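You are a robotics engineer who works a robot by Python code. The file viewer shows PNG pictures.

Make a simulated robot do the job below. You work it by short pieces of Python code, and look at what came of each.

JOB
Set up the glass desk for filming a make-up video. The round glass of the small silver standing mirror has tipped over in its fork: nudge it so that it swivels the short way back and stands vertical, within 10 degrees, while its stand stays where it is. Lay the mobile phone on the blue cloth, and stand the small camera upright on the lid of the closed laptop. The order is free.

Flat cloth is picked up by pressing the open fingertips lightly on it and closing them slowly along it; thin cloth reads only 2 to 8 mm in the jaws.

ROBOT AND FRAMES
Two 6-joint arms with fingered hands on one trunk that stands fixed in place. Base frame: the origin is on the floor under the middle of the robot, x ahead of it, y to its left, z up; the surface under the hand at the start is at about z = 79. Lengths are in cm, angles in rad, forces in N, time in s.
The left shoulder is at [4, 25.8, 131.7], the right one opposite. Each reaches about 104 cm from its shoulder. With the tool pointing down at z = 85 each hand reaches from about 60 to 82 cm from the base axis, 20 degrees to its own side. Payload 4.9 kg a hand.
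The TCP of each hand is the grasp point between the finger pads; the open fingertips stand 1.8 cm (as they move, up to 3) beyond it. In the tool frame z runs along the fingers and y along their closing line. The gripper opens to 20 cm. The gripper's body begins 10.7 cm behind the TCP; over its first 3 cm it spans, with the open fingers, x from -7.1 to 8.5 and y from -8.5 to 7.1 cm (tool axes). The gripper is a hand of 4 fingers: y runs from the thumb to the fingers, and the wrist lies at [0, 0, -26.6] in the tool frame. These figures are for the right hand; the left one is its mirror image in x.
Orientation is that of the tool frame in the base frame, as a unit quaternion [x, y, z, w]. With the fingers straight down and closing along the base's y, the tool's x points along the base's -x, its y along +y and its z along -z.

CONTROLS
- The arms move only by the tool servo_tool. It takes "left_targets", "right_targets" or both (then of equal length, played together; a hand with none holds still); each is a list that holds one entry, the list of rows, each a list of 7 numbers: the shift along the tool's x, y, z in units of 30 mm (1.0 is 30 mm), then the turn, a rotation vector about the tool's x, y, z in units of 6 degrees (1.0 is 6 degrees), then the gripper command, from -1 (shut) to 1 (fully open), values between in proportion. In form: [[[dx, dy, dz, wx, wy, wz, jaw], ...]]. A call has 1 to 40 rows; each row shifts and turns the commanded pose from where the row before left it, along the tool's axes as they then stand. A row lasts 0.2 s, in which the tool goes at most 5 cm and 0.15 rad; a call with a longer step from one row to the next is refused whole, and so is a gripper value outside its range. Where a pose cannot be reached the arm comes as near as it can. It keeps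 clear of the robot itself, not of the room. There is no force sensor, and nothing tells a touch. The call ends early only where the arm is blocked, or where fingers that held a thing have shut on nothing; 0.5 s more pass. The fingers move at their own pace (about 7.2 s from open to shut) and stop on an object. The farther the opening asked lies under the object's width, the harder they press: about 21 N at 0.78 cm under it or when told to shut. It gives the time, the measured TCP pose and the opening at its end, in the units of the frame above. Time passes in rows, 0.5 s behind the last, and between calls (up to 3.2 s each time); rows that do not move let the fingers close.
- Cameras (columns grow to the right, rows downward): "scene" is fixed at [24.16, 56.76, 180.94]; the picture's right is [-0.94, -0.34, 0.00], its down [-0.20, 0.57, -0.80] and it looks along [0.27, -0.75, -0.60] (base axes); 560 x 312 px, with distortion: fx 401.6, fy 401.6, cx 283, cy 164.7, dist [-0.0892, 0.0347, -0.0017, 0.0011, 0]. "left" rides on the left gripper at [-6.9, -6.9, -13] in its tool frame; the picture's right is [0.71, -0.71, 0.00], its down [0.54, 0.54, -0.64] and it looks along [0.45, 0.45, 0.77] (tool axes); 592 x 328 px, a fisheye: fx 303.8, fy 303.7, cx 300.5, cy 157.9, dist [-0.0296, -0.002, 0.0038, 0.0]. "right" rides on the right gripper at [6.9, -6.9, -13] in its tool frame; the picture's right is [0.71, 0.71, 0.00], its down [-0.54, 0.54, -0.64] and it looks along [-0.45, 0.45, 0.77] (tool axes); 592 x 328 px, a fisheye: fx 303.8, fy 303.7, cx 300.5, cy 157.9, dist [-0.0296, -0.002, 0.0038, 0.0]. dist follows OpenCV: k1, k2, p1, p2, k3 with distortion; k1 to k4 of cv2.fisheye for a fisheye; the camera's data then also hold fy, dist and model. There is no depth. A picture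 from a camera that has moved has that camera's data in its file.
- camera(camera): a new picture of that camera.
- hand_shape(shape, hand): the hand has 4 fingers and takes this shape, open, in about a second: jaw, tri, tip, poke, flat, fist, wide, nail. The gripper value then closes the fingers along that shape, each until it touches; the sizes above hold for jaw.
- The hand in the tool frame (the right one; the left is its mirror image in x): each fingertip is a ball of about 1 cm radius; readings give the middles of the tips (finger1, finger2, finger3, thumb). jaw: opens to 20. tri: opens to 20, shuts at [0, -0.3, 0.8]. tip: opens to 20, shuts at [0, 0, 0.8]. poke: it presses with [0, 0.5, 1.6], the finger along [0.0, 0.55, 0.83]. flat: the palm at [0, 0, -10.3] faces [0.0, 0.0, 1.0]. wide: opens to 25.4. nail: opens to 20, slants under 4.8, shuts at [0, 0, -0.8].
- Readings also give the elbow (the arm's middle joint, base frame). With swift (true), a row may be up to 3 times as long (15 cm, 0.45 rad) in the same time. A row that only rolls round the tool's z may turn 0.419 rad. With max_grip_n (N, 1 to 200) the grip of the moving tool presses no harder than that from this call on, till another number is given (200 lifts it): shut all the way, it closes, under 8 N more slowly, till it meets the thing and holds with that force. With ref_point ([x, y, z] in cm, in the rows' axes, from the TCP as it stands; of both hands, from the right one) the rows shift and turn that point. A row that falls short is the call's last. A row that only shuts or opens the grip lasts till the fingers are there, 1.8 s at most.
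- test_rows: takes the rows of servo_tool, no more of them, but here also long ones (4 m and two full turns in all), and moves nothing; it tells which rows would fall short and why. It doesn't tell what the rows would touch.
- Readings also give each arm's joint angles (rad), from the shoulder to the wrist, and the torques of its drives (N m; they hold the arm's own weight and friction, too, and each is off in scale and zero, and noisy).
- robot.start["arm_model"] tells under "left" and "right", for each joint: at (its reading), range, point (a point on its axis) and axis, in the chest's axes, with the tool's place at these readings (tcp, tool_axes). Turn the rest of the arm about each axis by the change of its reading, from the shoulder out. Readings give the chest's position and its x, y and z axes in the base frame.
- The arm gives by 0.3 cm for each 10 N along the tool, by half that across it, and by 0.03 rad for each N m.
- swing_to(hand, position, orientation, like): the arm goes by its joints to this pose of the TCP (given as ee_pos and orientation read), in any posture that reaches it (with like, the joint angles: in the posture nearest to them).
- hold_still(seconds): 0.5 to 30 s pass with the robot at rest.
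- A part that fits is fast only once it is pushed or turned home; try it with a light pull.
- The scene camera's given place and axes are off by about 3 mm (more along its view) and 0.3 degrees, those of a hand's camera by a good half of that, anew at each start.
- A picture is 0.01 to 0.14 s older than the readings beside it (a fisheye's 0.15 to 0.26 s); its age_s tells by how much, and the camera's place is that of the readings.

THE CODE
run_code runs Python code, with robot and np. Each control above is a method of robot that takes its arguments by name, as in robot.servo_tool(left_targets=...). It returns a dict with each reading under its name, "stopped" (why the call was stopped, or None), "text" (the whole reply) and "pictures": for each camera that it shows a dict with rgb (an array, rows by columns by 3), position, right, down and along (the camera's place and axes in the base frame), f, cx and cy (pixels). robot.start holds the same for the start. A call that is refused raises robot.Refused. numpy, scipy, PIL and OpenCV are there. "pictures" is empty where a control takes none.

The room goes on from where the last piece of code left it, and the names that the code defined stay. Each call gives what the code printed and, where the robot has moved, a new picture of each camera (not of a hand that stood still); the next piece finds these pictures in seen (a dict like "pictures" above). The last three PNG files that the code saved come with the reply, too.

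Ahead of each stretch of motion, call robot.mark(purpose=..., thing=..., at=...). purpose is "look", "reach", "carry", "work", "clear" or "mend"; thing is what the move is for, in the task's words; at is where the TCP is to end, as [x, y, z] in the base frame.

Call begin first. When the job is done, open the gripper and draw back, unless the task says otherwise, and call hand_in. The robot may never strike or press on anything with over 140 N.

Request:
begin()

```text
The code runs in /workdir/runs/start0.
time_s: 0.0
left_ee_pos: [44.34, 40.54, 120.12]
left_orientation: [0.0, 1.0, 0.0, 0.0]
left_grip_width: 19.97
left_shape: jaw
left_fingertips: [[-10.96, 0.0, 0.85], [-0.05, 11.05, 0.77], [10.92, -0.02, 0.8], [-0.06, -10.99, 0.86]]
left_joint angles: [-0.024, 2.395, 0.0, 2.054, -1.222, 1.419, -1.63]
left_joint torques: [12.39, 12.66, 0.13, -10.91, 0.12, -0.17, 0.07]
left_elbow: [7.93, 50.94, 159.17]
right_ee_pos: [37.91, -43.05, 132.04]
right_orientation: [0.224, 0.975, 0.0, 0.0]
right_grip_width: 20.0
right_shape: jaw
right_fingertips: [[10.87, 0.02, 0.77], [-0.03, 10.86, 0.85], [-10.9, -0.01, 0.8], [0.04, -11.0, 0.78]]
right_joint angles: [0.318, 2.288, 0.0, 2.025, -1.419, 1.92, 1.738]
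right_joint torques: [8.11, 13.84, -0.87, -9.45, -0.02, 0.19, -0.07]
right_elbow: [-0.53, -53.83, 155.92]
chest position: [-0.02, -0.08, 131.83]
chest axes: [[1.0, 0.0, 0.0], [0.0, 1.0, 0.0], [0.0, 0.0, 1.0]]
at 0 s; pictures: scene, right, left
```

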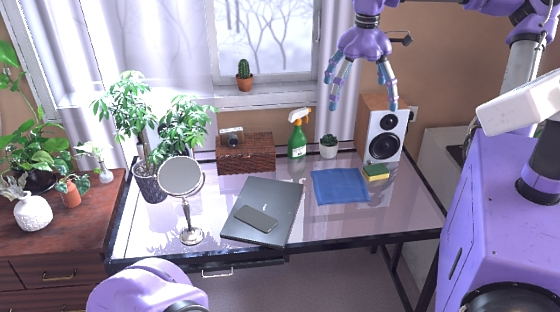

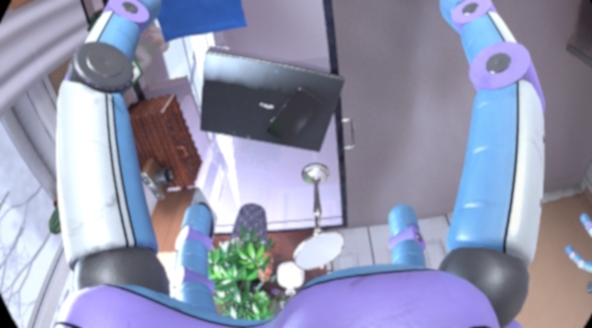

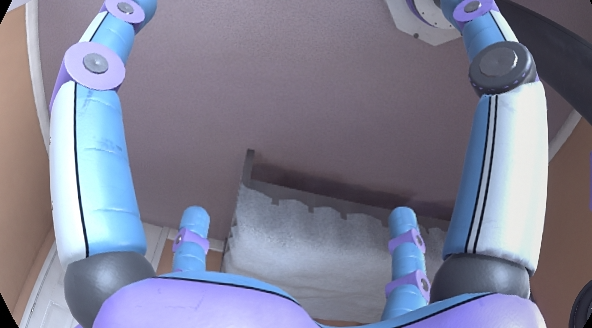

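```python
import cv2, pprint
from PIL import Image
S=robot.start
print(S.keys())
for k,v in S['pictures'].items():
    print(k,{a:b for a,b in v.items() if a!='rgb'})
pprint.pprint(S['arm_model'])
def crop(p,box,s,name):
    im=Image.fromarray(np.asarray(p['rgb']).astype('uint8')).crop(box)
    im=im.resize((im.width*s,im.height*s),Image.BICUBIC); im.save(name)
P0=S['pictures']
crop(P0['scene'],(90,60,450,290),4,'a.png')
crop(P0['right'],(100,0,400,328),4,'b.png')
```

```text
dict_keys(['stopped', 'text', 'time_s', 'left_ee_pos', 'left_orientation', 'left_grip_width', 'left_shape', 'left_fingertips', 'left_joint angles', 'left_joint torques', 'left_elbow', 'right_ee_pos', 'right_orientation', 'right_grip_width', 'right_shape', 'right_fingertips', 'right_joint angles', 'right_joint torques', 'right_elbow', 'chest position', 'chest axes', 'pictures', 'arm_model'])
scene {'position': array([ 24.16,  56.76, 180.94]), 'right': array([-0.9415, -0.3371,  0.    ]), 'down': array([-0.2032,  0.5674, -0.798 ]), 'along': array([ 0.269 , -0.7512, -0.6027]), 'f': 401.6, 'cx': 283.0, 'cy': 164.7, 'fy': 401.6, 'dist': array([-0.0892,  0.0347, -0.0017,  0.0011,  0.    ]), 'model': 'radial', 'age_s': 0.096}
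right {'position': array([ 28.69, -46.2 , 145.03]), 'right': array([-0.3298,  0.9441, -0.0017]), 'down': array([0.7234, 0.2538, 0.6422]), 'along': array([ 0.6067,  0.2105, -0.7666]), 'f': 303.8, 'cx': 300.5, 'cy': 157.9, 'fy': 303.7, 'dist': array([-0.0296, -0.002 ,  0.0038,  0.    ]), 'model': 'fisheye', 'age_s': 0.199}
left {'position': array([ 51.34,  33.64, 133.13]), 'right': array([-7.075e-01, -7.067e-01,  5.000e-04]), 'down': array([-0.5412,  0.5422,  0.6426]), 'along': array([-0.4544,  0.4545, -0.7661]), 'f': 303.8, 'cx': 300.5, 'cy': 157.9, 'fy': 303.7, 'dist': array([-0.0296, -0.002 ,  0.0038,  0.    ]), 'model': 'fisheye', 'age_s': 0.191}
{'left': {'at': [-0.02461, 2.39494, 0.0, 2.05443, -1.22243, 1.41983, -1.63084],
          'axis': [[0.0, -1.0, 0.0],
                   [0.9997, 0.0, -0.0245],
                   [0.0, 0.0, 0.0],
                   [-0.0167, 0.734, -0.679],
                   [-0.8766, 0.3159, 0.363],
                   [-0.052, 0.8643, 0.5003],
                   [-0.0001, -0.0001, 1.0]],
          'point': [[4.0, 18.16, 0.0],
                    [4.0, 25.81, 0.0],
                    [4.2, 33.41, 8.21],
                    [7.95, 51.15, 27.3],
                    [20.68, 49.1, 24.77],
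                    [44.4, 40.56, 14.95],
                    [44.4, 40.56, 9.45]],
          'range': [[-1.15192, 2.96706],
                    [-0.40143, 2.56563],
                    [0.0, 0.0],
                    [0.03491, 2.51327],
                    [-2.86234, 2.86234],
                    [-2.86234, 2.86234],
                    [-3.00197, 3.00197]],
          'slides': [False, False, False, False, False, False, False],
          'tcp': [44.4, 40.56, -11.62],
          'tool_axes': [[-1.0, 0.0, -0.0001],
                        [0.0, 1.0, 0.0001],
                        [0.0001, 0.0001, -1.0]]},
 'right': {'at': [0.31713, 2.28743, 0.0, 2.02441, -1.4193, 1.92056, 1.73765],
           'axis': [[0.0, -1.0, 0.0],
                    [-0.9501, 0.0, -0.3118],
                    [0.0, 0.0, 0.0],
                    [-0.2351, 0.6569, 0.7164],
                    [0.9438, 0.3304, 0.0068],
                    [0.2425, 0.8313, -0.5002],
                    [0.0, 0.0, -1.0]],
           'point': [[4.0, -18.17, 0.0],
                     [4.0, -25.81, 0.0],
                     [1.71, -34.25, 6.99],
                     [-0.53, -53.95, 24.31],
                     [12.25, -51.96, 26.68],
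                     [37.78, -43.02, 26.87],
                     [37.78, -43.02, 21.37]],
           'range': [[-1.15192, 2.96706],
                     [-0.40143, 2.56563],
                     [0.0, 0.0],
                     [0.03491, 2.51327],
                     [-2.86234, 2.86234],
                     [-2.86234, 2.86234],
                     [-3.00197, 3.00197]],
           'slides': [False, False, False, False, False, False, False],
           'tcp': [37.78, -43.02, 0.3],
           'tool_axes': [[-0.9001, 0.4356, 0.0],
                         [0.4356, 0.9001, 0.0],
                         [0.0, 0.0, -1.0]]}}
at 0 s; pictures: a.png, b.png
```

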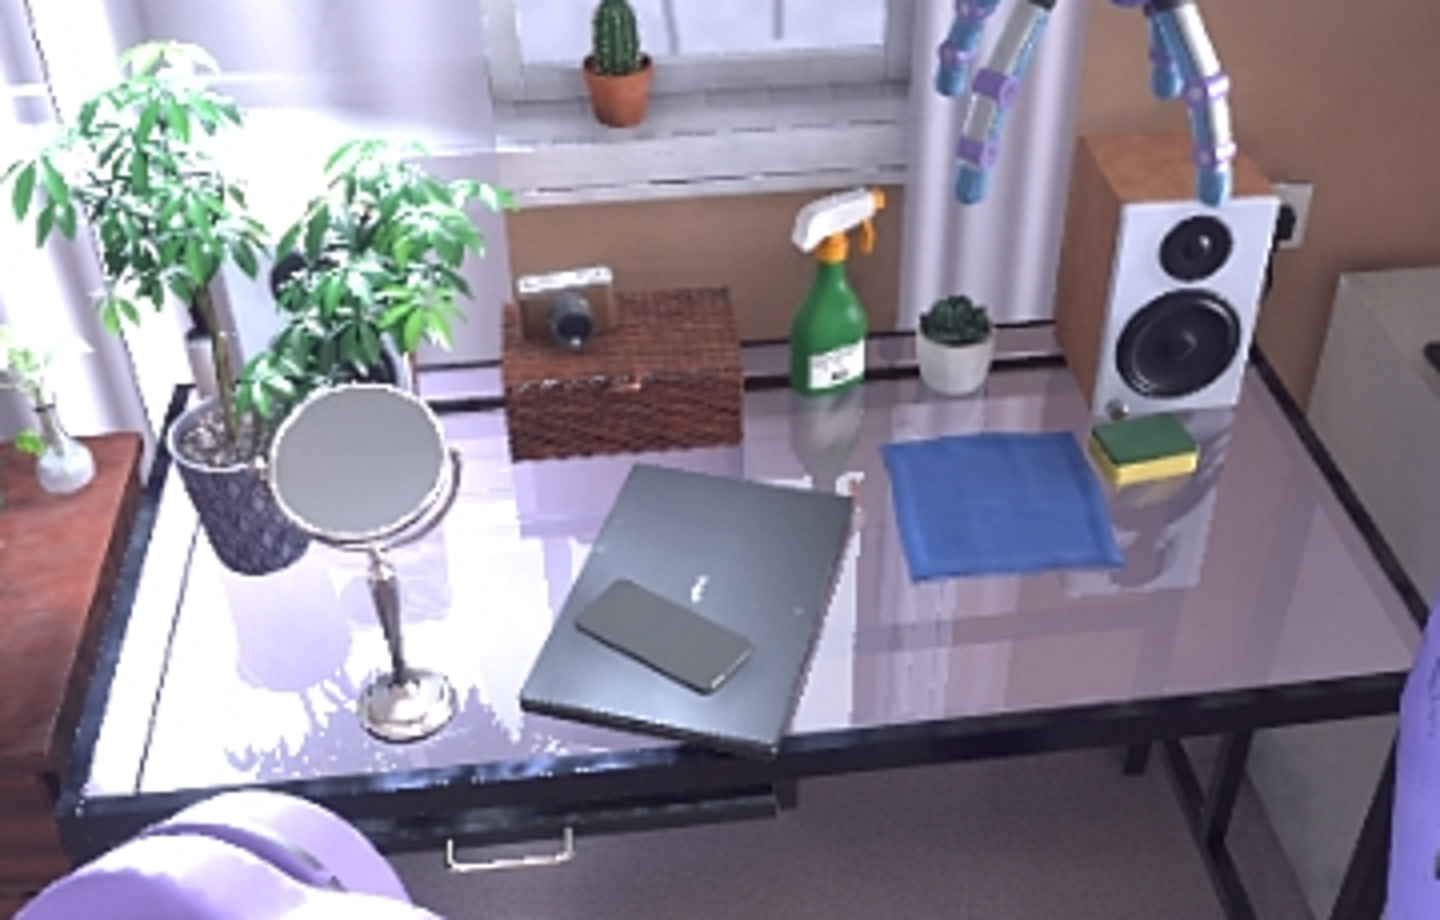

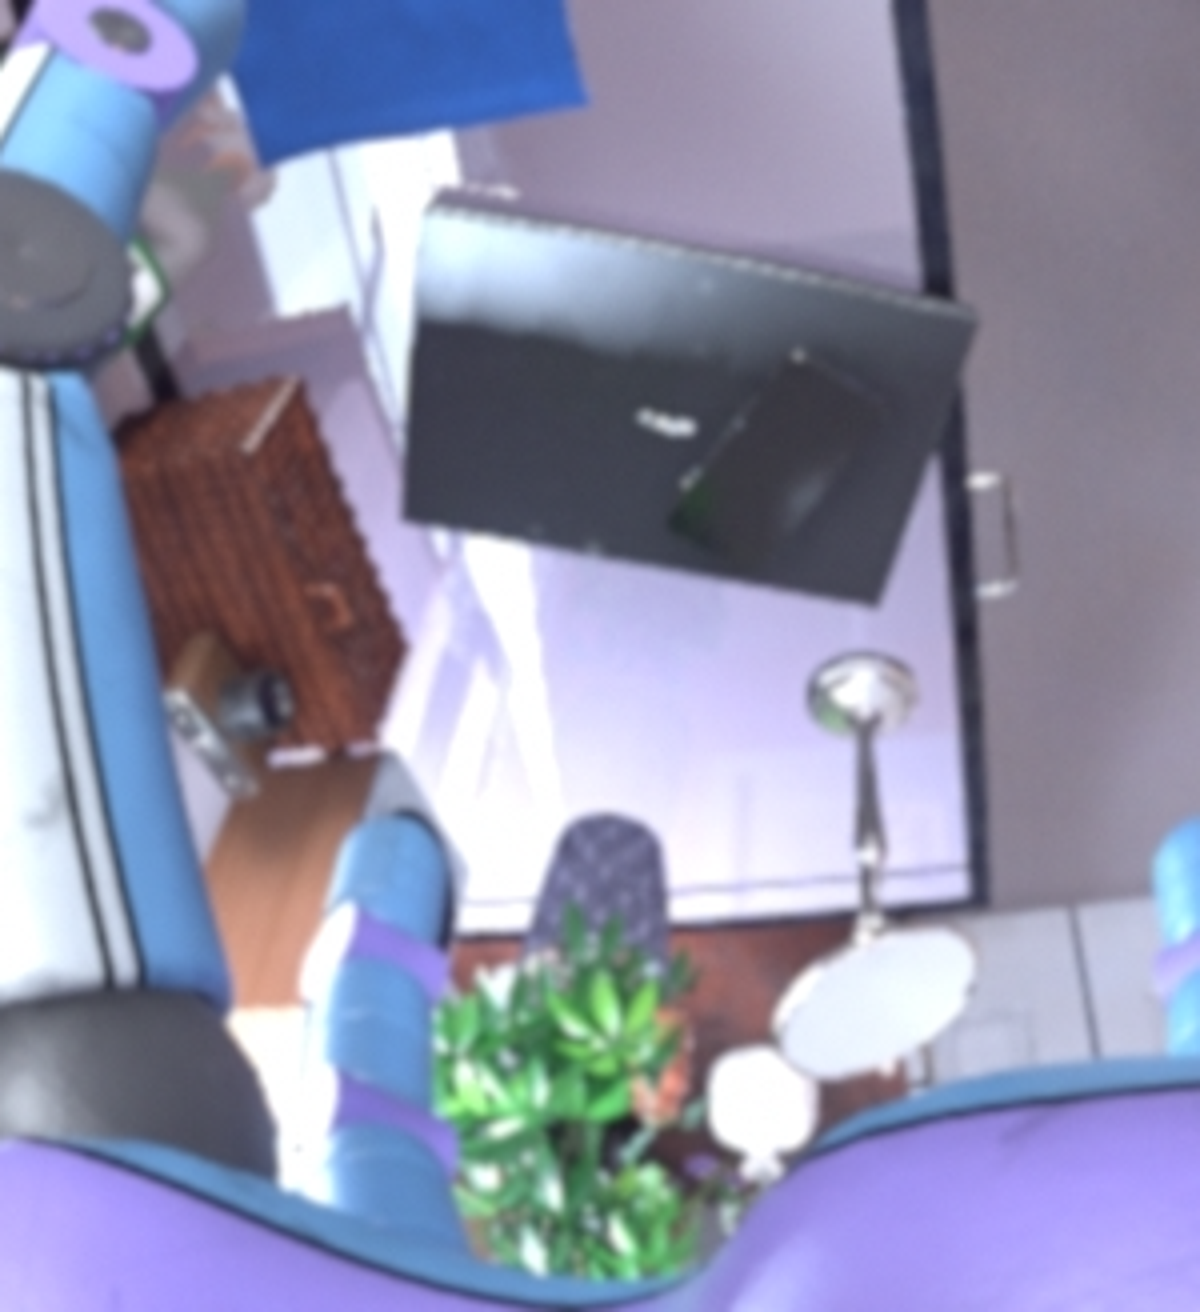

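```python
from scipy.spatial.transform import Rotation as Rot, Slerp
from scipy.optimize import least_squares
np.set_printoptions(precision=2,suppress=True,linewidth=150)
def KK(p): return np.array([[p['f'],0,p['cx']],[0,p['fy'],p['cy']],[0,0,1.]])
def RR(p): return np.array([p['right'],p['down'],p['along']])
def ray(p,uv):
    a=np.array(uv,float).reshape(1,1,2)
    if p['model']=='fisheye': n=cv2.fisheye.undistortPoints(a,KK(p),np.array(p['dist'],float))
    else: n=cv2.undistortPoints(a,KK(p),np.array(p['dist'],float))
    d=RR(p).T@np.r_[n.ravel(),1]; return d/np.linalg.norm(d)
def proj(p,X):
    X=np.atleast_2d(np.array(X,float)); C=(X-p['position'])@RR(p).T
    if p['model']=='fisheye':
        r=np.hypot(C[:,0],C[:,1])+1e-12; th=np.arctan2(r,C[:,2]); k=p['dist']
        td=th*(1+k[0]*th**2+k[1]*th**4+k[2]*th**6+k[3]*th**8)
        return np.c_[p['f']*td*C[:,0]/r+p['cx'],p['fy']*td*C[:,1]/r+p['cy']]
    return cv2.projectPoints(C,np.zeros(3),np.zeros(3),KK(p),np.array(p['dist'],float))[0].reshape(-1,2)
def onz(p,uv,z):
    d=ray(p,uv); return p['position']+d*(z-p['position'][2])/d[2]
def tri(*obs):
    A=np.zeros((3,3));b=np.zeros(3)
    for p,uv in obs:
        d=ray(p,uv);M=np.eye(3)-np.outer(d,d);A+=M;b+=M@p['position']
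    X=np.linalg.solve(A,b)
    return X,[proj(p,X)[0]-uv for p,uv in obs]
def cv_(box,s): return lambda x,y: np.array([box[0]+(x+.5)/s-.5,box[1]+(y+.5)/s-.5])
a=cv_((90,60),4); b=cv_((100,0),4)
sc,rc=P0['scene'],P0['right']
for n,u,v in [('lap far-left',(635,463),(405,518)),('lap far-right',(853,497),(428,208)),('lap near-right',(775,748),(975,318)),('lap near-left',(521,703),(878,606)),
 ('cloth far-left',(881,446),(265,168)),('cloth near-left',(915,582),(590,103)),('mirror base',(405,705),(862,692)),('logo',(699,588),(667,421)),
 ('box fr top',(742,368),(247,450)),('box fr bot',(741,442),(298,378)),('cam top r',(610,272),(172,695)),('cam top l',(519,283),(245,795)),('lens',(572,328),(280,700)),('mirror c',(358,463),(877,1003)),('clasp',(628,385),(325,592))]:
    print(n,*tri((sc,a(*u)),(rc,b(*v))))
crop(sc,(145,145,225,255),10,'a.png')
crop(rc,(280,155,360,285),10,'b.png')
crop(sc,(205,115,325,255),9,'c.png')
```

```text
lap far-left [ 79.51 -57.03  80.34] [array([0.35, 0.45]), array([-0.37,  0.77])]
lap far-right [ 57.24 -59.25  80.45] [array([0.55, 0.42]), array([-0.44,  1.06])]
lap near-right [ 53.94 -26.83  80.1 ] [array([0.05, 0.07]), array([-0.05,  0.09])]
lap near-left [ 76.06 -24.33  80.01] [array([-0.2 , -0.14]), array([ 0.11, -0.28])]
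cloth far-left [ 57.79 -70.43  78.51] [array([0.2 , 0.18]), array([-0.17,  0.42])]
cloth near-left [ 48.97 -51.85  78.4 ] [array([0.03, 0.05]), array([-0.04,  0.07])]
mirror base [ 85.9  -21.82  78.24] [array([0.55, 0.64]), array([-0.42,  0.87])]
logo [ 66.61 -41.99  80.64] [array([0.3, 0.3]), array([-0.26,  0.56])]
box fr top [ 71.49 -66.16  87.99] [array([0.1 , 0.15]), array([-0.14,  0.27])]
box fr bot [ 71.77 -66.22  78.51] [array([0.02, 0.06]), array([-0.04,  0.08])]
cam top r [ 86.55 -68.37  94.83] [array([0.08, 0.2 ]), array([-0.17,  0.3 ])]
cam top l [ 94.17 -63.13  95.  ] [array([0.09, 0.24]), array([-0.18,  0.32])]
lens [ 87.86 -61.83  91.67] [array([0.29, 0.54]), array([-0.43,  0.81])]
mirror c [ 85.74 -21.67 105.46] [array([-0.11, -0.11]), array([ 0.06, -0.17])]
clasp [ 81.41 -60.37  87.34] [array([0.18, 0.29]), array([-0.24,  0.47])]
at 0 s; pictures: a.png, b.png, c.png
```

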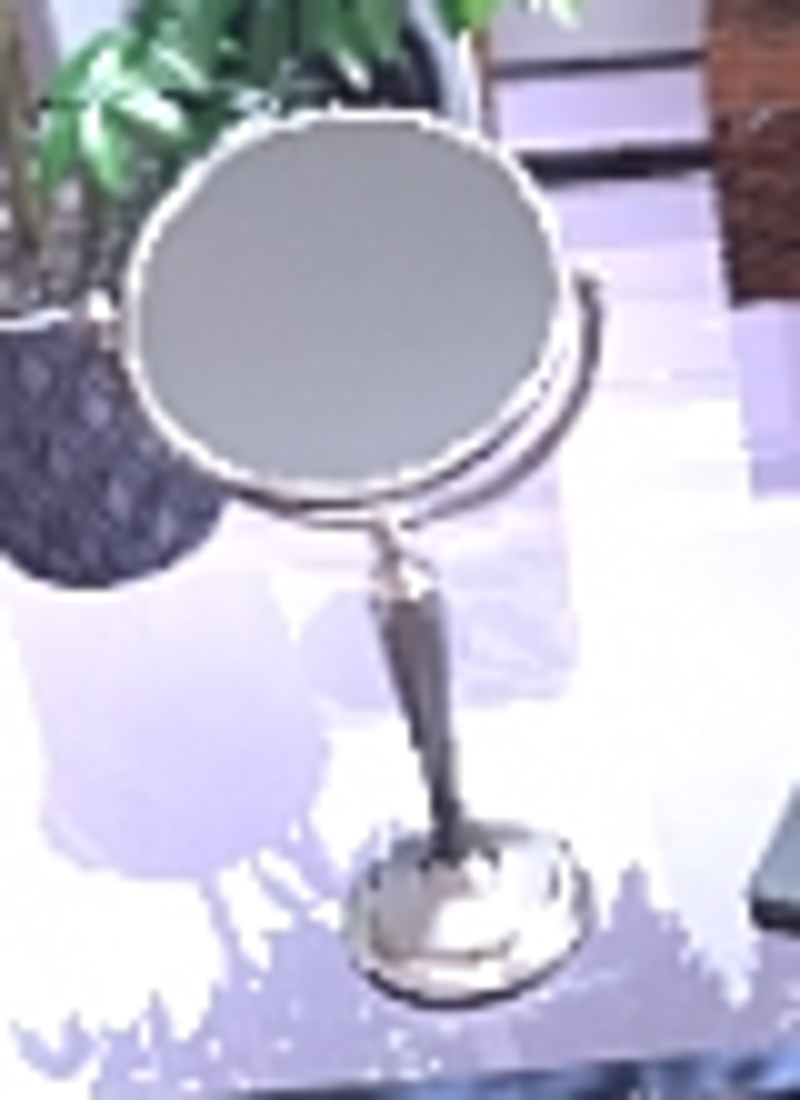

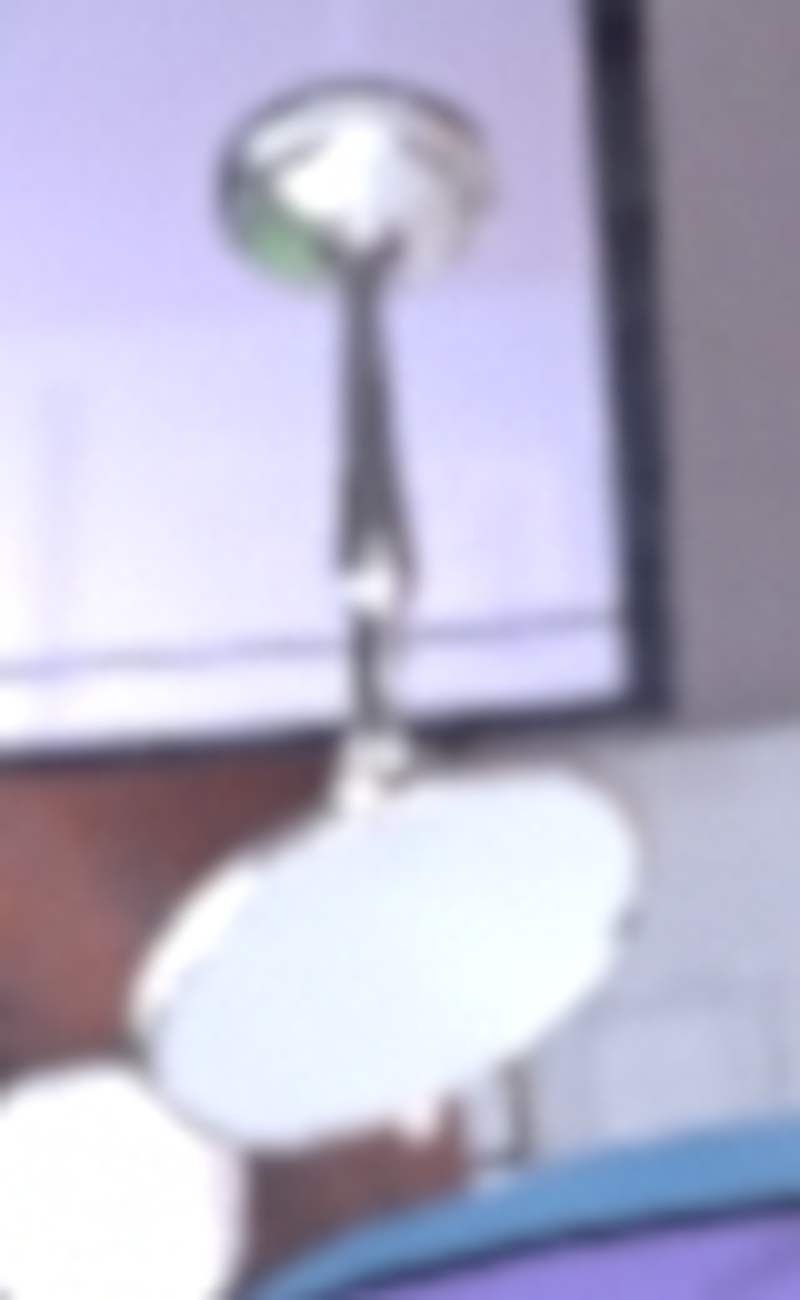

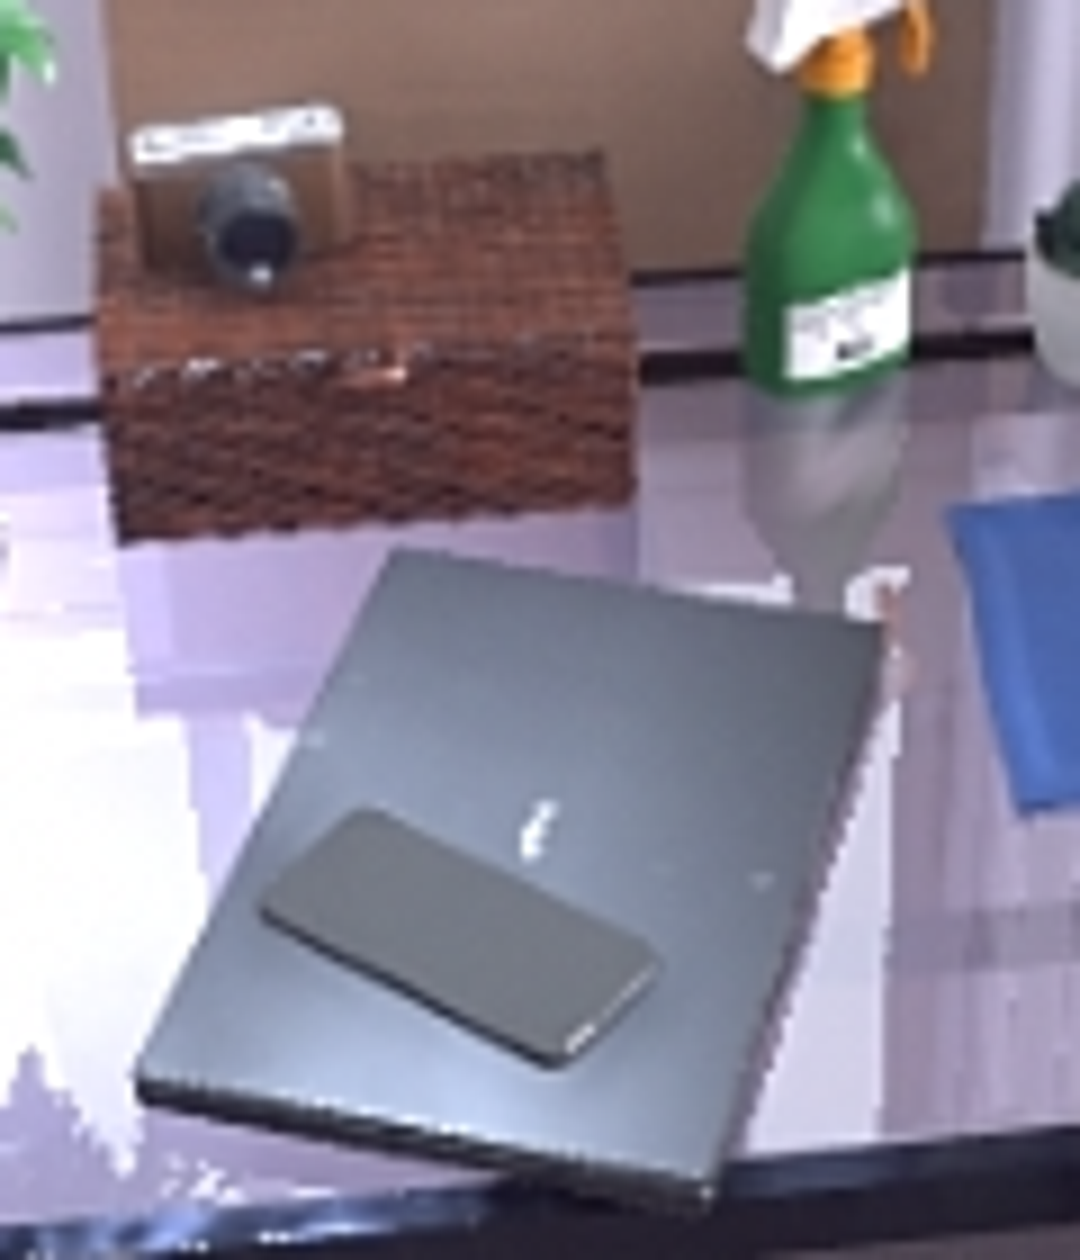

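```python
a=cv_((145,145),10); b=cv_((280,155),10); c=cv_((205,115),9)
print('piv near',*tri((sc,a(585,280)),(rc,b(368,775))))
print('piv far',*tri((sc,a(98,308)),(rc,b(418,1118))))
print('base',*tri((sc,a(470,912)),(rc,b(357,183))))
print('neck',*tri((sc,a(405,590)),(rc,b(376,570))))
ph=[onz(sc,c(*u),81.1) for u in [(255,900),(360,800),(668,958),(555,1062)]]
print(np.array(ph),np.mean(ph,0),[np.linalg.norm(ph[i]-ph[i-1]) for i in range(4)])
a4=cv_((90,60),4)
cl=[onz(sc,a4(*u),78.5) for u in [(881,446),(1072,431),(1125,567),(915,582)]]
print(np.array(cl),np.mean(cl,0))
for n,u,z in [('sponge',(1145,440),81.5),('spk fl',(1092,418),78.3),('spk fr',(1238,405),78.3),('spray',(828,385),78.3),('succ',(953,380),78.3),('pot',(262,545),78.3),('box tl',(503,305),88),('box tr',(727,286),88),('box fl',(508,388),88)]:
    print(n,onz(sc,a4(*u),z))
def ortho(p,z,xr,yr,s,name=None):
    # picture up = +x, left = +y
    xs=np.arange(xr[1],xr[0],-1/s); ys=np.arange(yr[1],yr[0],-1/s)
    Y,X=np.meshgrid(ys,xs)
    uv=proj(p,np.c_[X.ravel(),Y.ravel(),np.full(X.size,z)]).reshape(*X.shape,2).astype('float32')
    im=cv2.remap(np.asarray(p['rgb']).astype('uint8'),uv[...,0],uv[...,1],cv2.INTER_CUBIC)
    return im
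def grid(im,xr,yr,s,st=5):
    im=im.copy()
    for x in range(int(np.ceil(xr[0]/st))*st,int(xr[1])+1,st):
        for y in range(int(np.ceil(yr[0]/st))*st,int(yr[1])+1,st):
            cv2.drawMarker(im,(int(round((yr[1]-y)*s)),int(round((xr[1]-x)*s))),(255,0,0),cv2.MARKER_CROSS,7)
            cv2.putText(im,str(y),(int((yr[1]-y)*s)-12,12),0,.4,(255,255,0))
        cv2.putText(im,str(x),(0,int((xr[1]-x)*s)+4),0,.4,(255,255,0))
    return im
xr,yr=(50,82),(-50,-20)
i1=ortho(sc,81.1,xr,yr,22);i2=ortho(rc,81.1,xr,yr,22)
i2=np.clip((i2.astype(float)-35)*3.5,0,255).astype('uint8')
Image.fromarray(np.hstack([grid(i1,xr,yr,22),grid(i2,xr,yr,22)])).save('a.png')
crop(sc,(210,120,255,160),20,'b.png');crop(rc,(130,150,185,205),16,'c.png')
```

```text
piv near [ 79.17 -25.04 105.54] [array([0.37, 0.6 ]), array([-0.42,  0.87])]
piv far [ 92.28 -18.41 106.  ] [array([0.1 , 0.25]), array([-0.15,  0.28])]
base [ 85.68 -21.83  78.46] [array([0.38, 0.46]), array([-0.3 ,  0.61])]
neck [ 85.65 -21.82  93.54] [array([0.32, 0.47]), array([-0.31,  0.62])]
[[ 75.58 -34.    81.1 ]
 [ 74.04 -40.74  81.1 ]
 [ 59.13 -36.52  81.1 ]
 [ 61.23 -29.93  81.1 ]] [ 67.5 -35.3  81.1] [np.float64(14.908734128280807), np.float64(6.919674495387161), np.float64(15.499602848170648), np.float64(6.917400139938346)]
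[[ 57.9  -70.51  78.5 ]
 [ 39.7  -79.73  78.5 ]
 [ 30.74 -60.41  78.5 ]
 [ 48.97 -51.76  78.5 ]] [ 44.33 -65.6   78.5 ]
sponge [ 31.93 -76.74  81.5 ]
spk fl [ 38.16 -82.97  78.3 ]
spk fr [ 23.63 -90.63  78.3 ]
spray [ 66.52 -79.2   78.3 ]
succ [ 53.9  -84.71  78.3 ]
pot [109.93 -35.49  78.3 ]
box tl [ 99.61 -68.53  88.  ]
box tr [ 78.48 -80.04  88.  ]
box fl [ 92.15 -55.2   88.  ]
at 0 s; pictures: a.png, b.png, c.png
```

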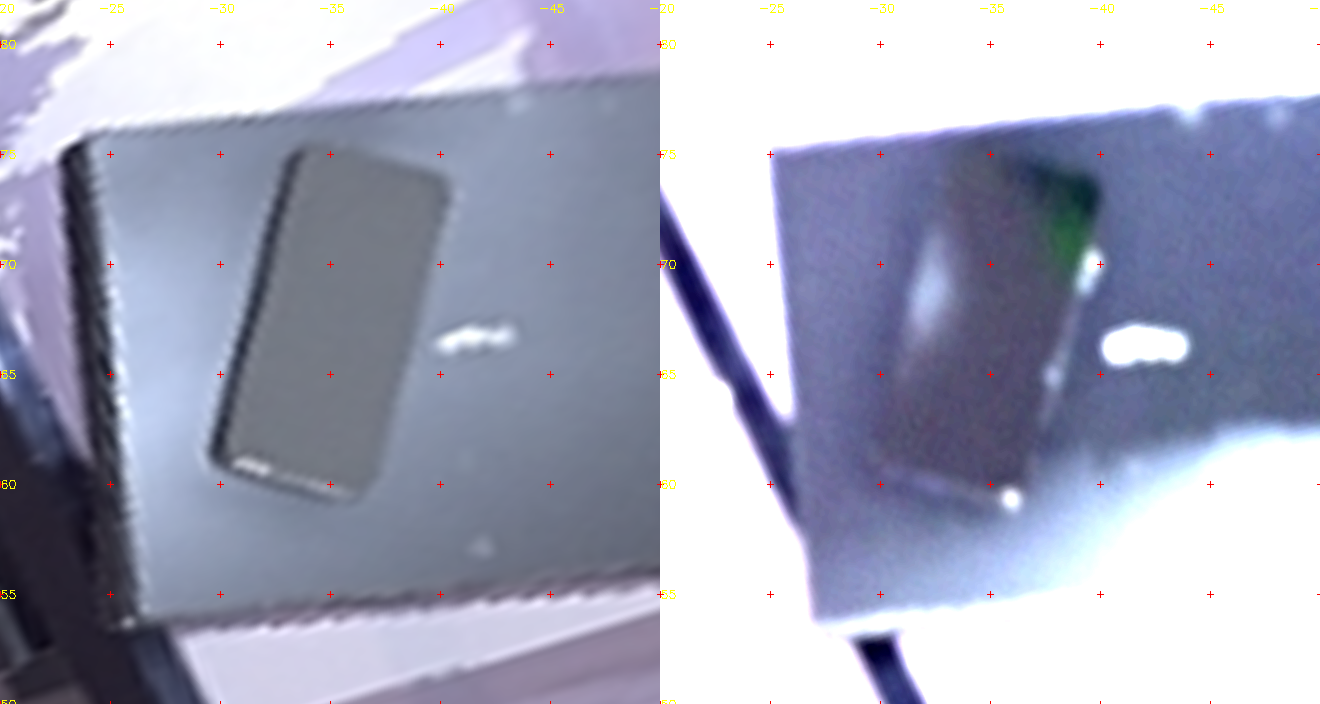

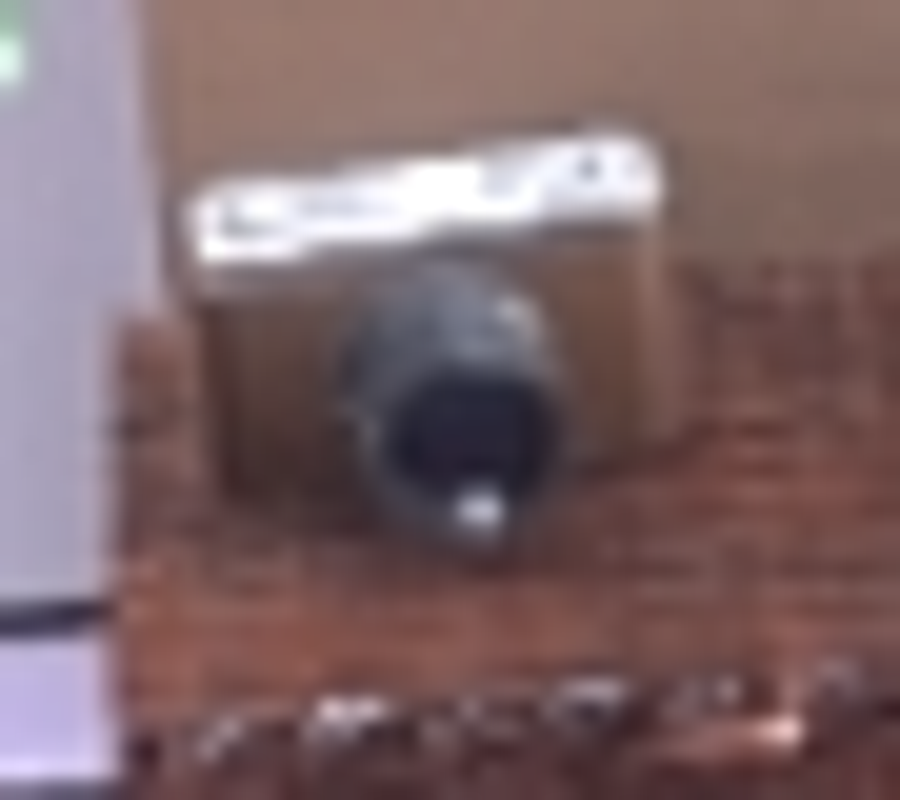

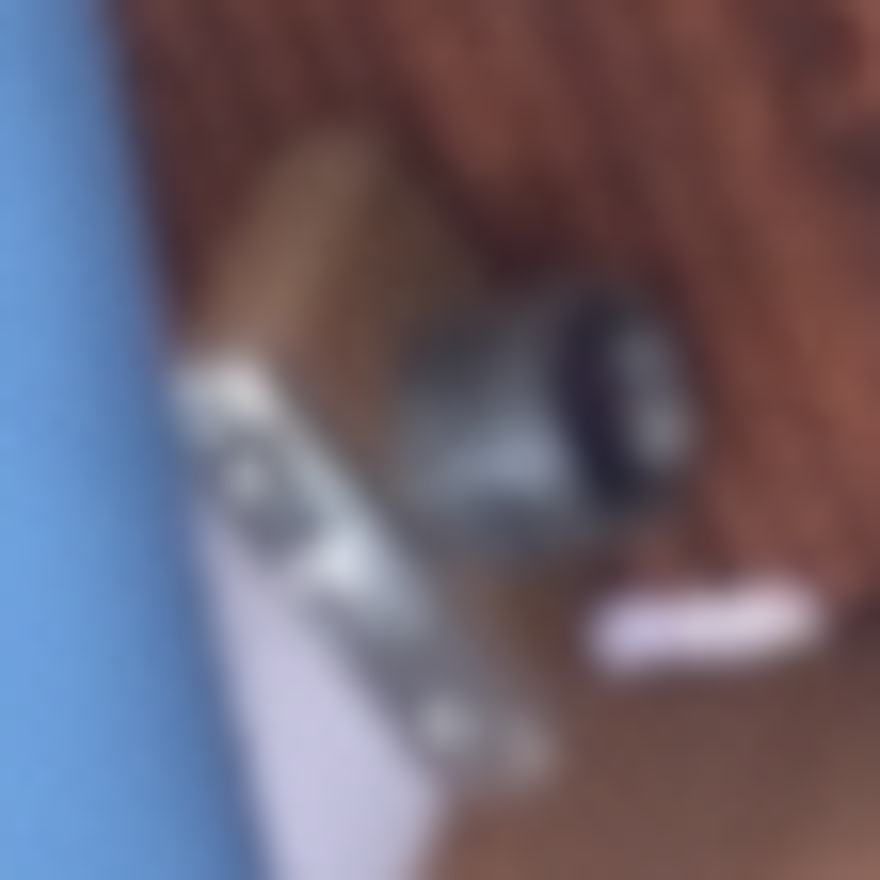

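```python
CH=np.array(S['chest position'])
def fk(h,q,full=False):
    m=S['arm_model'][h]; R=np.eye(3); t=np.zeros(3); pts=[]; axs=[]
    for i in range(7):
        ax=np.array(m['axis'][i]);p=np.array(m['point'][i]); pts.append(R@p+t+CH); axs.append(R@ax)
        if np.linalg.norm(ax)<.5: continue
        Ri=Rot.from_rotvec(ax/np.linalg.norm(ax)*(q[i]-m['at'][i])).as_matrix()
        t=t+R@(p-Ri@p); R=R@Ri
    out=(R@np.array(m['tcp'])+t+CH, R@np.array(m['tool_axes']).T)
    return out+(np.array(pts),np.array(axs)) if full else out
IDX=[0,1,3,4,5,6]
def ik(h,P,R,q0):
    rg=np.array(S['arm_model'][h]['range'])[IDX]
    def f(x):
        q=np.zeros(7);q[IDX]=x;p,r=fk(h,q)
        return np.r_[p-P,30*Rot.from_matrix(r@R.T).as_rotvec()]
    s=least_squares(f,np.clip(np.array(q0)[IDX],rg[:,0]+1e-4,rg[:,1]-1e-4),bounds=(rg[:,0],rg[:,1]))
    q=np.zeros(7);q[IDX]=s.x;return q,np.linalg.norm(s.fun)
ST=dict(S)
def pose(h): return np.array(ST[h+'_ee_pos'],float),Rot.from_quat(ST[h+'_orientation']).as_matrix()
CMD={h:pose(h) for h in('left','right')}; GR={'left':1.,'right':1.}
def down(az):
    a=np.radians(az); return np.array([[-np.cos(a),-np.sin(a),0],[-np.sin(a),np.cos(a),0],[0,0,-1]]).T
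def torows(h,path,gs):
    p,R=CMD[h];rows=[]
    for (p2,R2),g in zip(path,gs):
        rows.append([*map(float,R.T@(p2-p)/3),*map(float,np.degrees(Rot.from_matrix(R.T@R2).as_rotvec())/6),float(g)]);p,R=p2,R2
    return rows
def ease(n):
    t=(np.arange(n)+.5)/n; v=np.minimum(1,np.minimum(t,1-t)/.25); return np.cumsum(v)/v.sum()
def bez(ctrl,R0,R1,n,r=(0,1)):
    ctrl=[np.array(c,float) for c in ctrl]
    def B(t):
        c=ctrl
        while len(c)>1: c=[c[i]*(1-t)+c[i+1]*t for i in range(len(c)-1)]
        return c[0]
    ts=np.linspace(0,1,200);pts=np.array([B(t) for t in ts]);L=np.r_[0,np.cumsum(np.linalg.norm(np.diff(pts,axis=0),axis=1)+1e-9)];L/=L[-1]
    sl=Slerp([0,1],Rot.from_matrix([R0,R1]))
    return [(B(np.interp(s,L,ts)),sl(np.clip((s-r[0])/(r[1]-r[0]),0,1)).as_matrix()) for s in ease(n)]
def show(h,r):
    print('stopped',r['stopped'],'t',r.get('time_s'))
    for k in('ee_pos','orientation','grip_width','fingertips','joint angles','joint torques','elbow'): print(' ',k,r.get(h+'_'+k))
def run(h,path,g=None,**kw):
    gs=[GR[h] if g is None else g]*len(path) if not hasattr(g,'__len__') else g
    r=robot.servo_tool(**{h+'_targets':[torows(h,path,gs)]},**kw)
    ST.update(r);CMD[h]=path[-1] if not r['stopped'] else pose(h);GR[h]=gs[-1];show(h,r)
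    print('  err',pose(h)[0]-path[-1][0],np.degrees(Rot.from_matrix(pose(h)[1]@path[-1][1].T).as_rotvec()));return r
def test(h,path):
    r=robot.test_rows(**{h+'_targets':[torows(h,path,[GR[h]]*len(path))]});print(r['text']);return r
# mirror fit
a=cv_((145,145),10); b=cv_((280,155),10)
e1=[a(*u) for u in [(360,112),(450,125),(520,175),(560,240),(566,310),(535,385),(470,450),(400,485),(310,495),(230,475),(160,420),(128,345),(135,260),(190,185),(270,130)]]
e2=[b(*u) for u in [(530,768),(600,792),(637,860),(615,950),(540,1035),(400,1112),(280,1147),(190,1115),(150,1050),(190,955),(270,870),(430,787)]]
def disc(c,az,tilt,r,n=360):
    ax=np.array([np.cos(az),np.sin(az),0]);fr=np.array([-np.sin(az),np.cos(az),0]);up=np.cos(tilt)*np.array([0,0,1])-np.sin(tilt)*fr
    t=np.linspace(0,2*np.pi,n)[:,None];return c+r*(np.cos(t)*ax+np.sin(t)*up)
def f(x):
    D=disc(x[:3],x[3],x[4],x[5],2000);o=[]
    for p,e in((sc,e1),(rc,e2)):
        uv=proj(p,D).astype('float32');o+=[cv2.pointPolygonTest(uv,tuple(map(float,k)),True) for k in e]
    return o
s=least_squares(f,[85.7,-21.7,105.7,.47,.9,6.3],diff_step=1e-3);print(s.x,np.degrees(s.x[3:5]),np.std(s.fun))
Rp=down(-15.9)
path=bez([CMD['right'][0],[62,-36.5,112],[67.4,-35.1,91]],CMD['right'][1],Rp,17)
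test('right',path)
print(ik('right',np.array([67.4,-35.1,82]),Rp,S['right_joint angles']))
crop(sc,(310,0,430,120),8,'a.png')
```

```text
[ 85.51 -21.56 105.91   0.54   1.15   6.53] [30.75 65.77] 0.3006216257054679
right hand would fall short: row 6, 7, 8, 9, 10, 11, 12, 13, 14, 16 (row 6: joint 2 at its end (1 is at the shoulder); short by 2.0 cm and 0.0 rad; another posture of the arm reaches the last pose)
right fingertips at the last pose, as now bent (base frame): [[56.8, -32.1, 90.2], [70.2, -24.6, 90.2], [77.7, -38.0, 90.2], [64.2, -45.6, 90.2]]
(array([-1.05,  2.57,  0.  ,  1.6 , -0.12,  0.39,  1.25]), np.float64(14.025946468675388))
at 0 s; pictures: scene, a.png
```

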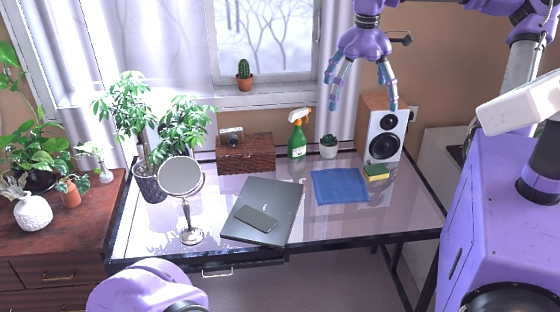

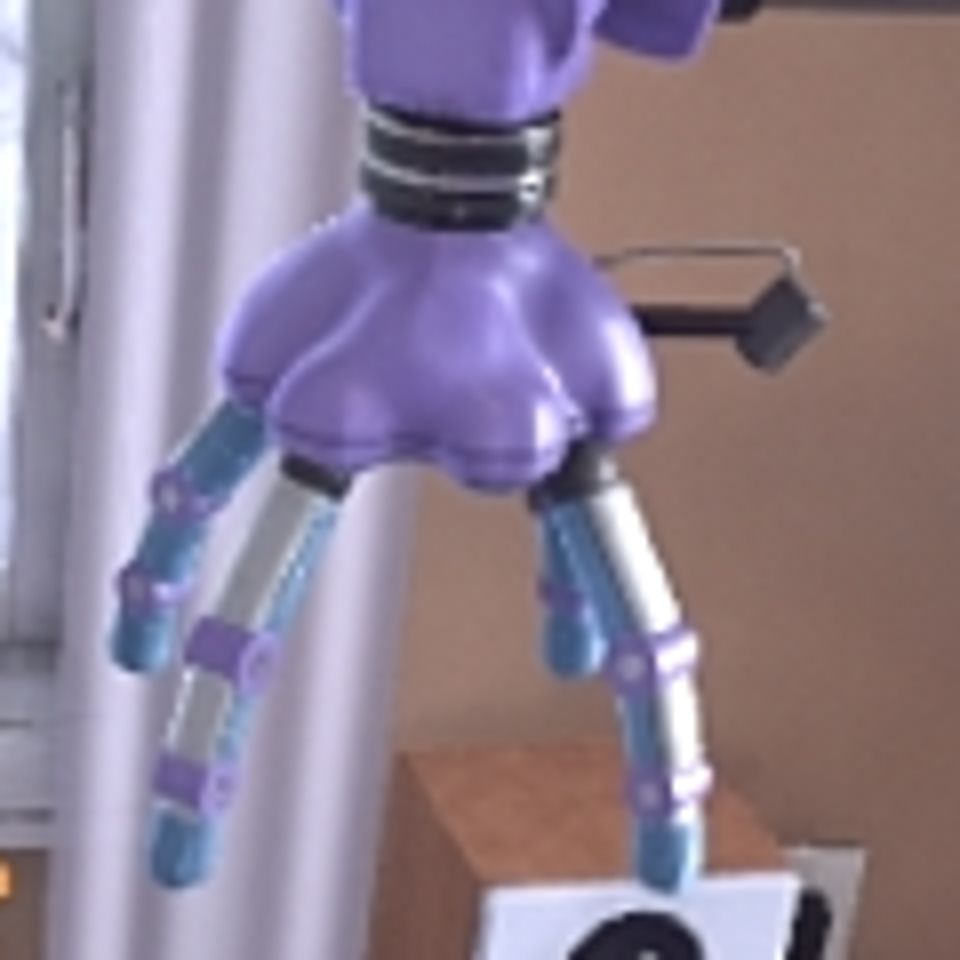

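```python
rng=np.random.default_rng(0)
def allik(h,P,R,n=40):
    rg=np.array(S['arm_model'][h]['range']);out=[]
    for i in range(n):
        q,e=ik(h,np.array(P,float),R,rng.uniform(rg[:,0],rg[:,1]))
        if e<.05 and not any(np.abs(q-o).max()<.05 for o in out): out.append(q)
    return out
def tool(az,pitch,roll=0):
    a,p=np.radians([az,pitch]);z=np.array([np.cos(a)*np.cos(p),np.sin(a)*np.cos(p),-np.sin(p)]);y=np.array([-np.sin(a),np.cos(a),0]);x=np.cross(y,z)
    return np.c_[x,y,z]@Rot.from_euler('z',roll,degrees=True).as_matrix()
for n,P,R in [('phone',[67.4,-35.1,82],Rp),('hover',[67.4,-35.1,95],Rp),('cloth',[44.3,-65.6,80.5],Rp),('cloth hi',[44.3,-65.6,92],Rp),('cam',[88.3,-62.8,92],tool(-42,33)),('cam2',[88.3,-62.8,92],tool(-47,25))]:
    print(n)
    for q in allik('right',P,R): print('  ',q,fk('right',q,True)[2][3])
print(fk('right',S['right_joint angles'],True))
```

```text
phone
   [0.62 0.16 0.   1.16 2.49 2.22 0.99] [ 27.91 -31.99 103.66]
   [ 0.62  0.16  0.    1.16  0.93 -2.22 -0.57] [ 27.9  -31.99 103.66]
hover
   [0.72 0.18 0.   1.32 2.06 2.79 0.56] [ 30.57 -32.73 106.35]
   [ 0.72  0.18  0.    1.32  1.39 -2.79 -0.11] [ 30.57 -32.73 106.35]
cloth
   [-0.09  1.09  0.    1.46  1.62 -1.71 -0.87] [  5.6  -58.94 114.26]
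   [-1.01  2.05  0.    1.46 -1.14  0.72  1.5 ] [ 20.38 -58.94 138.33]
   [-0.09  1.09  0.    1.46 -2.57  1.71  1.23] [  5.6  -58.93 114.25]
   [-1.01  2.05  0.    1.46  2.38 -0.72 -1.27] [ 20.39 -58.93 138.33]
cloth hi
cam
   [0.89 0.31 0.   0.6  2.47 0.79 2.18] [ 33.66 -37.28 112.01]
   [ 0.89  0.31  0.    0.6  -0.26 -0.79 -0.55] [ 33.65 -37.28 112.  ]
cam2
   [ 0.89  0.27  0.    0.53 -0.65 -0.74 -0.2 ] [ 34.05 -35.7  111.76]
   [0.89 0.27 0.   0.53 2.11 0.74 2.56] [ 34.05 -35.7  111.76]
(array([ 37.75, -43.09, 132.15]), array([[-0.9 ,  0.44,  0.  ],
       [ 0.44,  0.9 , -0.  ],
       [-0.  , -0.  , -1.  ]]), array([[  3.98, -18.25, 131.83],
       [  3.98, -25.89, 131.83],
       [  1.68, -34.33, 138.82],
       [ -0.58, -54.02, 156.15],
       [ 12.2 , -52.02, 158.53],
       [ 37.73, -43.07, 158.72],
       [ 37.73, -43.08, 153.22]]), array([[ 0.  , -1.  ,  0.  ],
       [-0.95,  0.  , -0.31],
       [ 0.  ,  0.  ,  0.  ],
       [-0.24,  0.66,  0.72],
       [ 0.94,  0.33,  0.01],
       [ 0.24,  0.83, -0.5 ],
       [ 0.  , -0.  , -1.  ]]))
at 0 s; pictures: none, as the robot has not moved
```

```python
q0=np.array(S['right_joint angles']);ql=np.array([.65,.2,0,1.3,.9,-2.2,-.5])
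def sweep(h,q0,q1,pr=False):
    P=np.array([fk(h,q0+(q1-q0)*t)[0] for t in np.linspace(0,1,21)]);d=P[-1]-P[0]
    t=np.clip((P-P[0])@d/(d@d),0,1);dev=np.linalg.norm(P-P[0]-t[:,None]*d,axis=1)
    if pr:
        for t in np.linspace(0,1,11):
            p,R,pts,_=fk(h,q0+(q1-q0)*t,True);print('   ',p,R[:,2],'elbow',pts[3],'wrist',pts[5])
    return dev.max(),P[:,2].min()
for P,R in [([67.4,-35.1,92],Rp),([64,-38,94],Rp),([62,-40,96],tool(-16,85)),([60,-42,100],tool(-20,75)),([55,-45,105],tool(-20,70)),([55,-50,95],Rp)]:
    q,e=ik('right',np.array(P,float),R,ql);print(P,q,round(e,2),sweep('right',q0,q,P[0]==64))
```

```text
[67.4, -35.1, 92] [ 0.69  0.18  0.    1.3   1.24 -2.63 -0.26] 0.0 (np.float64(47.247660449894916), np.float64(91.99999999999993))
    [ 37.75 -43.09 132.15] [ 0. -0. -1.] elbow [ -0.58 -54.02 156.15] wrist [ 37.73 -43.07 158.72]
    [ 48.02 -37.35 134.89] [ 0.36  0.39 -0.85] elbow [  0.79 -58.36 150.23] wrist [ 38.55 -47.64 157.48]
    [ 56.71 -34.61 143.89] [ 0.64  0.65 -0.42] elbow [  2.78 -61.39 143.73] wrist [ 39.82 -51.8  155.1 ]
    [ 62.92 -39.55 154.3 ] [0.8  0.59 0.1 ] elbow [  5.34 -62.98 136.95] wrist [ 41.62 -55.21 151.68]
    [ 67.2  -51.61 158.84] [0.87 0.22 0.43] elbow [  8.37 -63.06 130.17] wrist [ 43.97 -57.56 147.4 ]
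    [ 70.43 -64.87 152.98] [ 0.89 -0.24  0.39] elbow [ 11.75 -61.63 123.72] wrist [ 46.85 -58.56 142.5 ]
    [ 72.65 -72.12 138.13] [ 0.85 -0.53  0.03] elbow [ 15.31 -58.75 117.85] wrist [ 50.17 -57.97 137.29]
    [ 72.91 -69.85 120.35] [ 0.72 -0.53 -0.44] elbow [ 18.86 -54.53 112.82] wrist [ 53.79 -55.64 132.12]
    [ 70.6  -60.19 105.95] [ 0.49 -0.33 -0.81] elbow [ 22.21 -49.16 108.82] wrist [ 57.48 -51.5  127.37]
    [ 66.77 -48.35  97.59] [ 0.22 -0.1  -0.97] elbow [ 25.15 -42.84 105.99] wrist [ 60.98 -45.59 123.37]
    [ 64.07 -38.03  93.9 ] [ 0.  0. -1.] elbow [ 27.5  -35.83 104.42] wrist [ 63.98 -38.05 120.47]
[64, -38, 94] [ 0.62  0.27  0.    1.44  1.55 -2.86 -0.03] 0.17 (np.float64(45.129578152191705), np.float64(93.9004167646344))
[62, -40, 96] [ 0.54  0.35  0.    1.61  1.63 -2.86  0.01] 0.03 (np.float64(42.18464928865917), np.float64(95.98518930156345))
[60, -42, 100] [ 0.43  0.48  0.    1.85  1.56 -2.68 -0.  ] 0.0 (np.float64(38.273286701385175), np.float64(99.99999999999989))
[55, -45, 105] [ 0.3   0.83  0.    2.06  1.72 -2.46  0.04] 0.0 (np.float64(35.08268087774058), np.float64(104.99999999999999))
[55, -50, 95] [ 0.39  0.69  0.    1.64  1.88 -2.72 -0.08] 0.0 (np.float64(41.38531217917443), np.float64(95.0))
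at 0 s; pictures: none, as the robot has not moved
```

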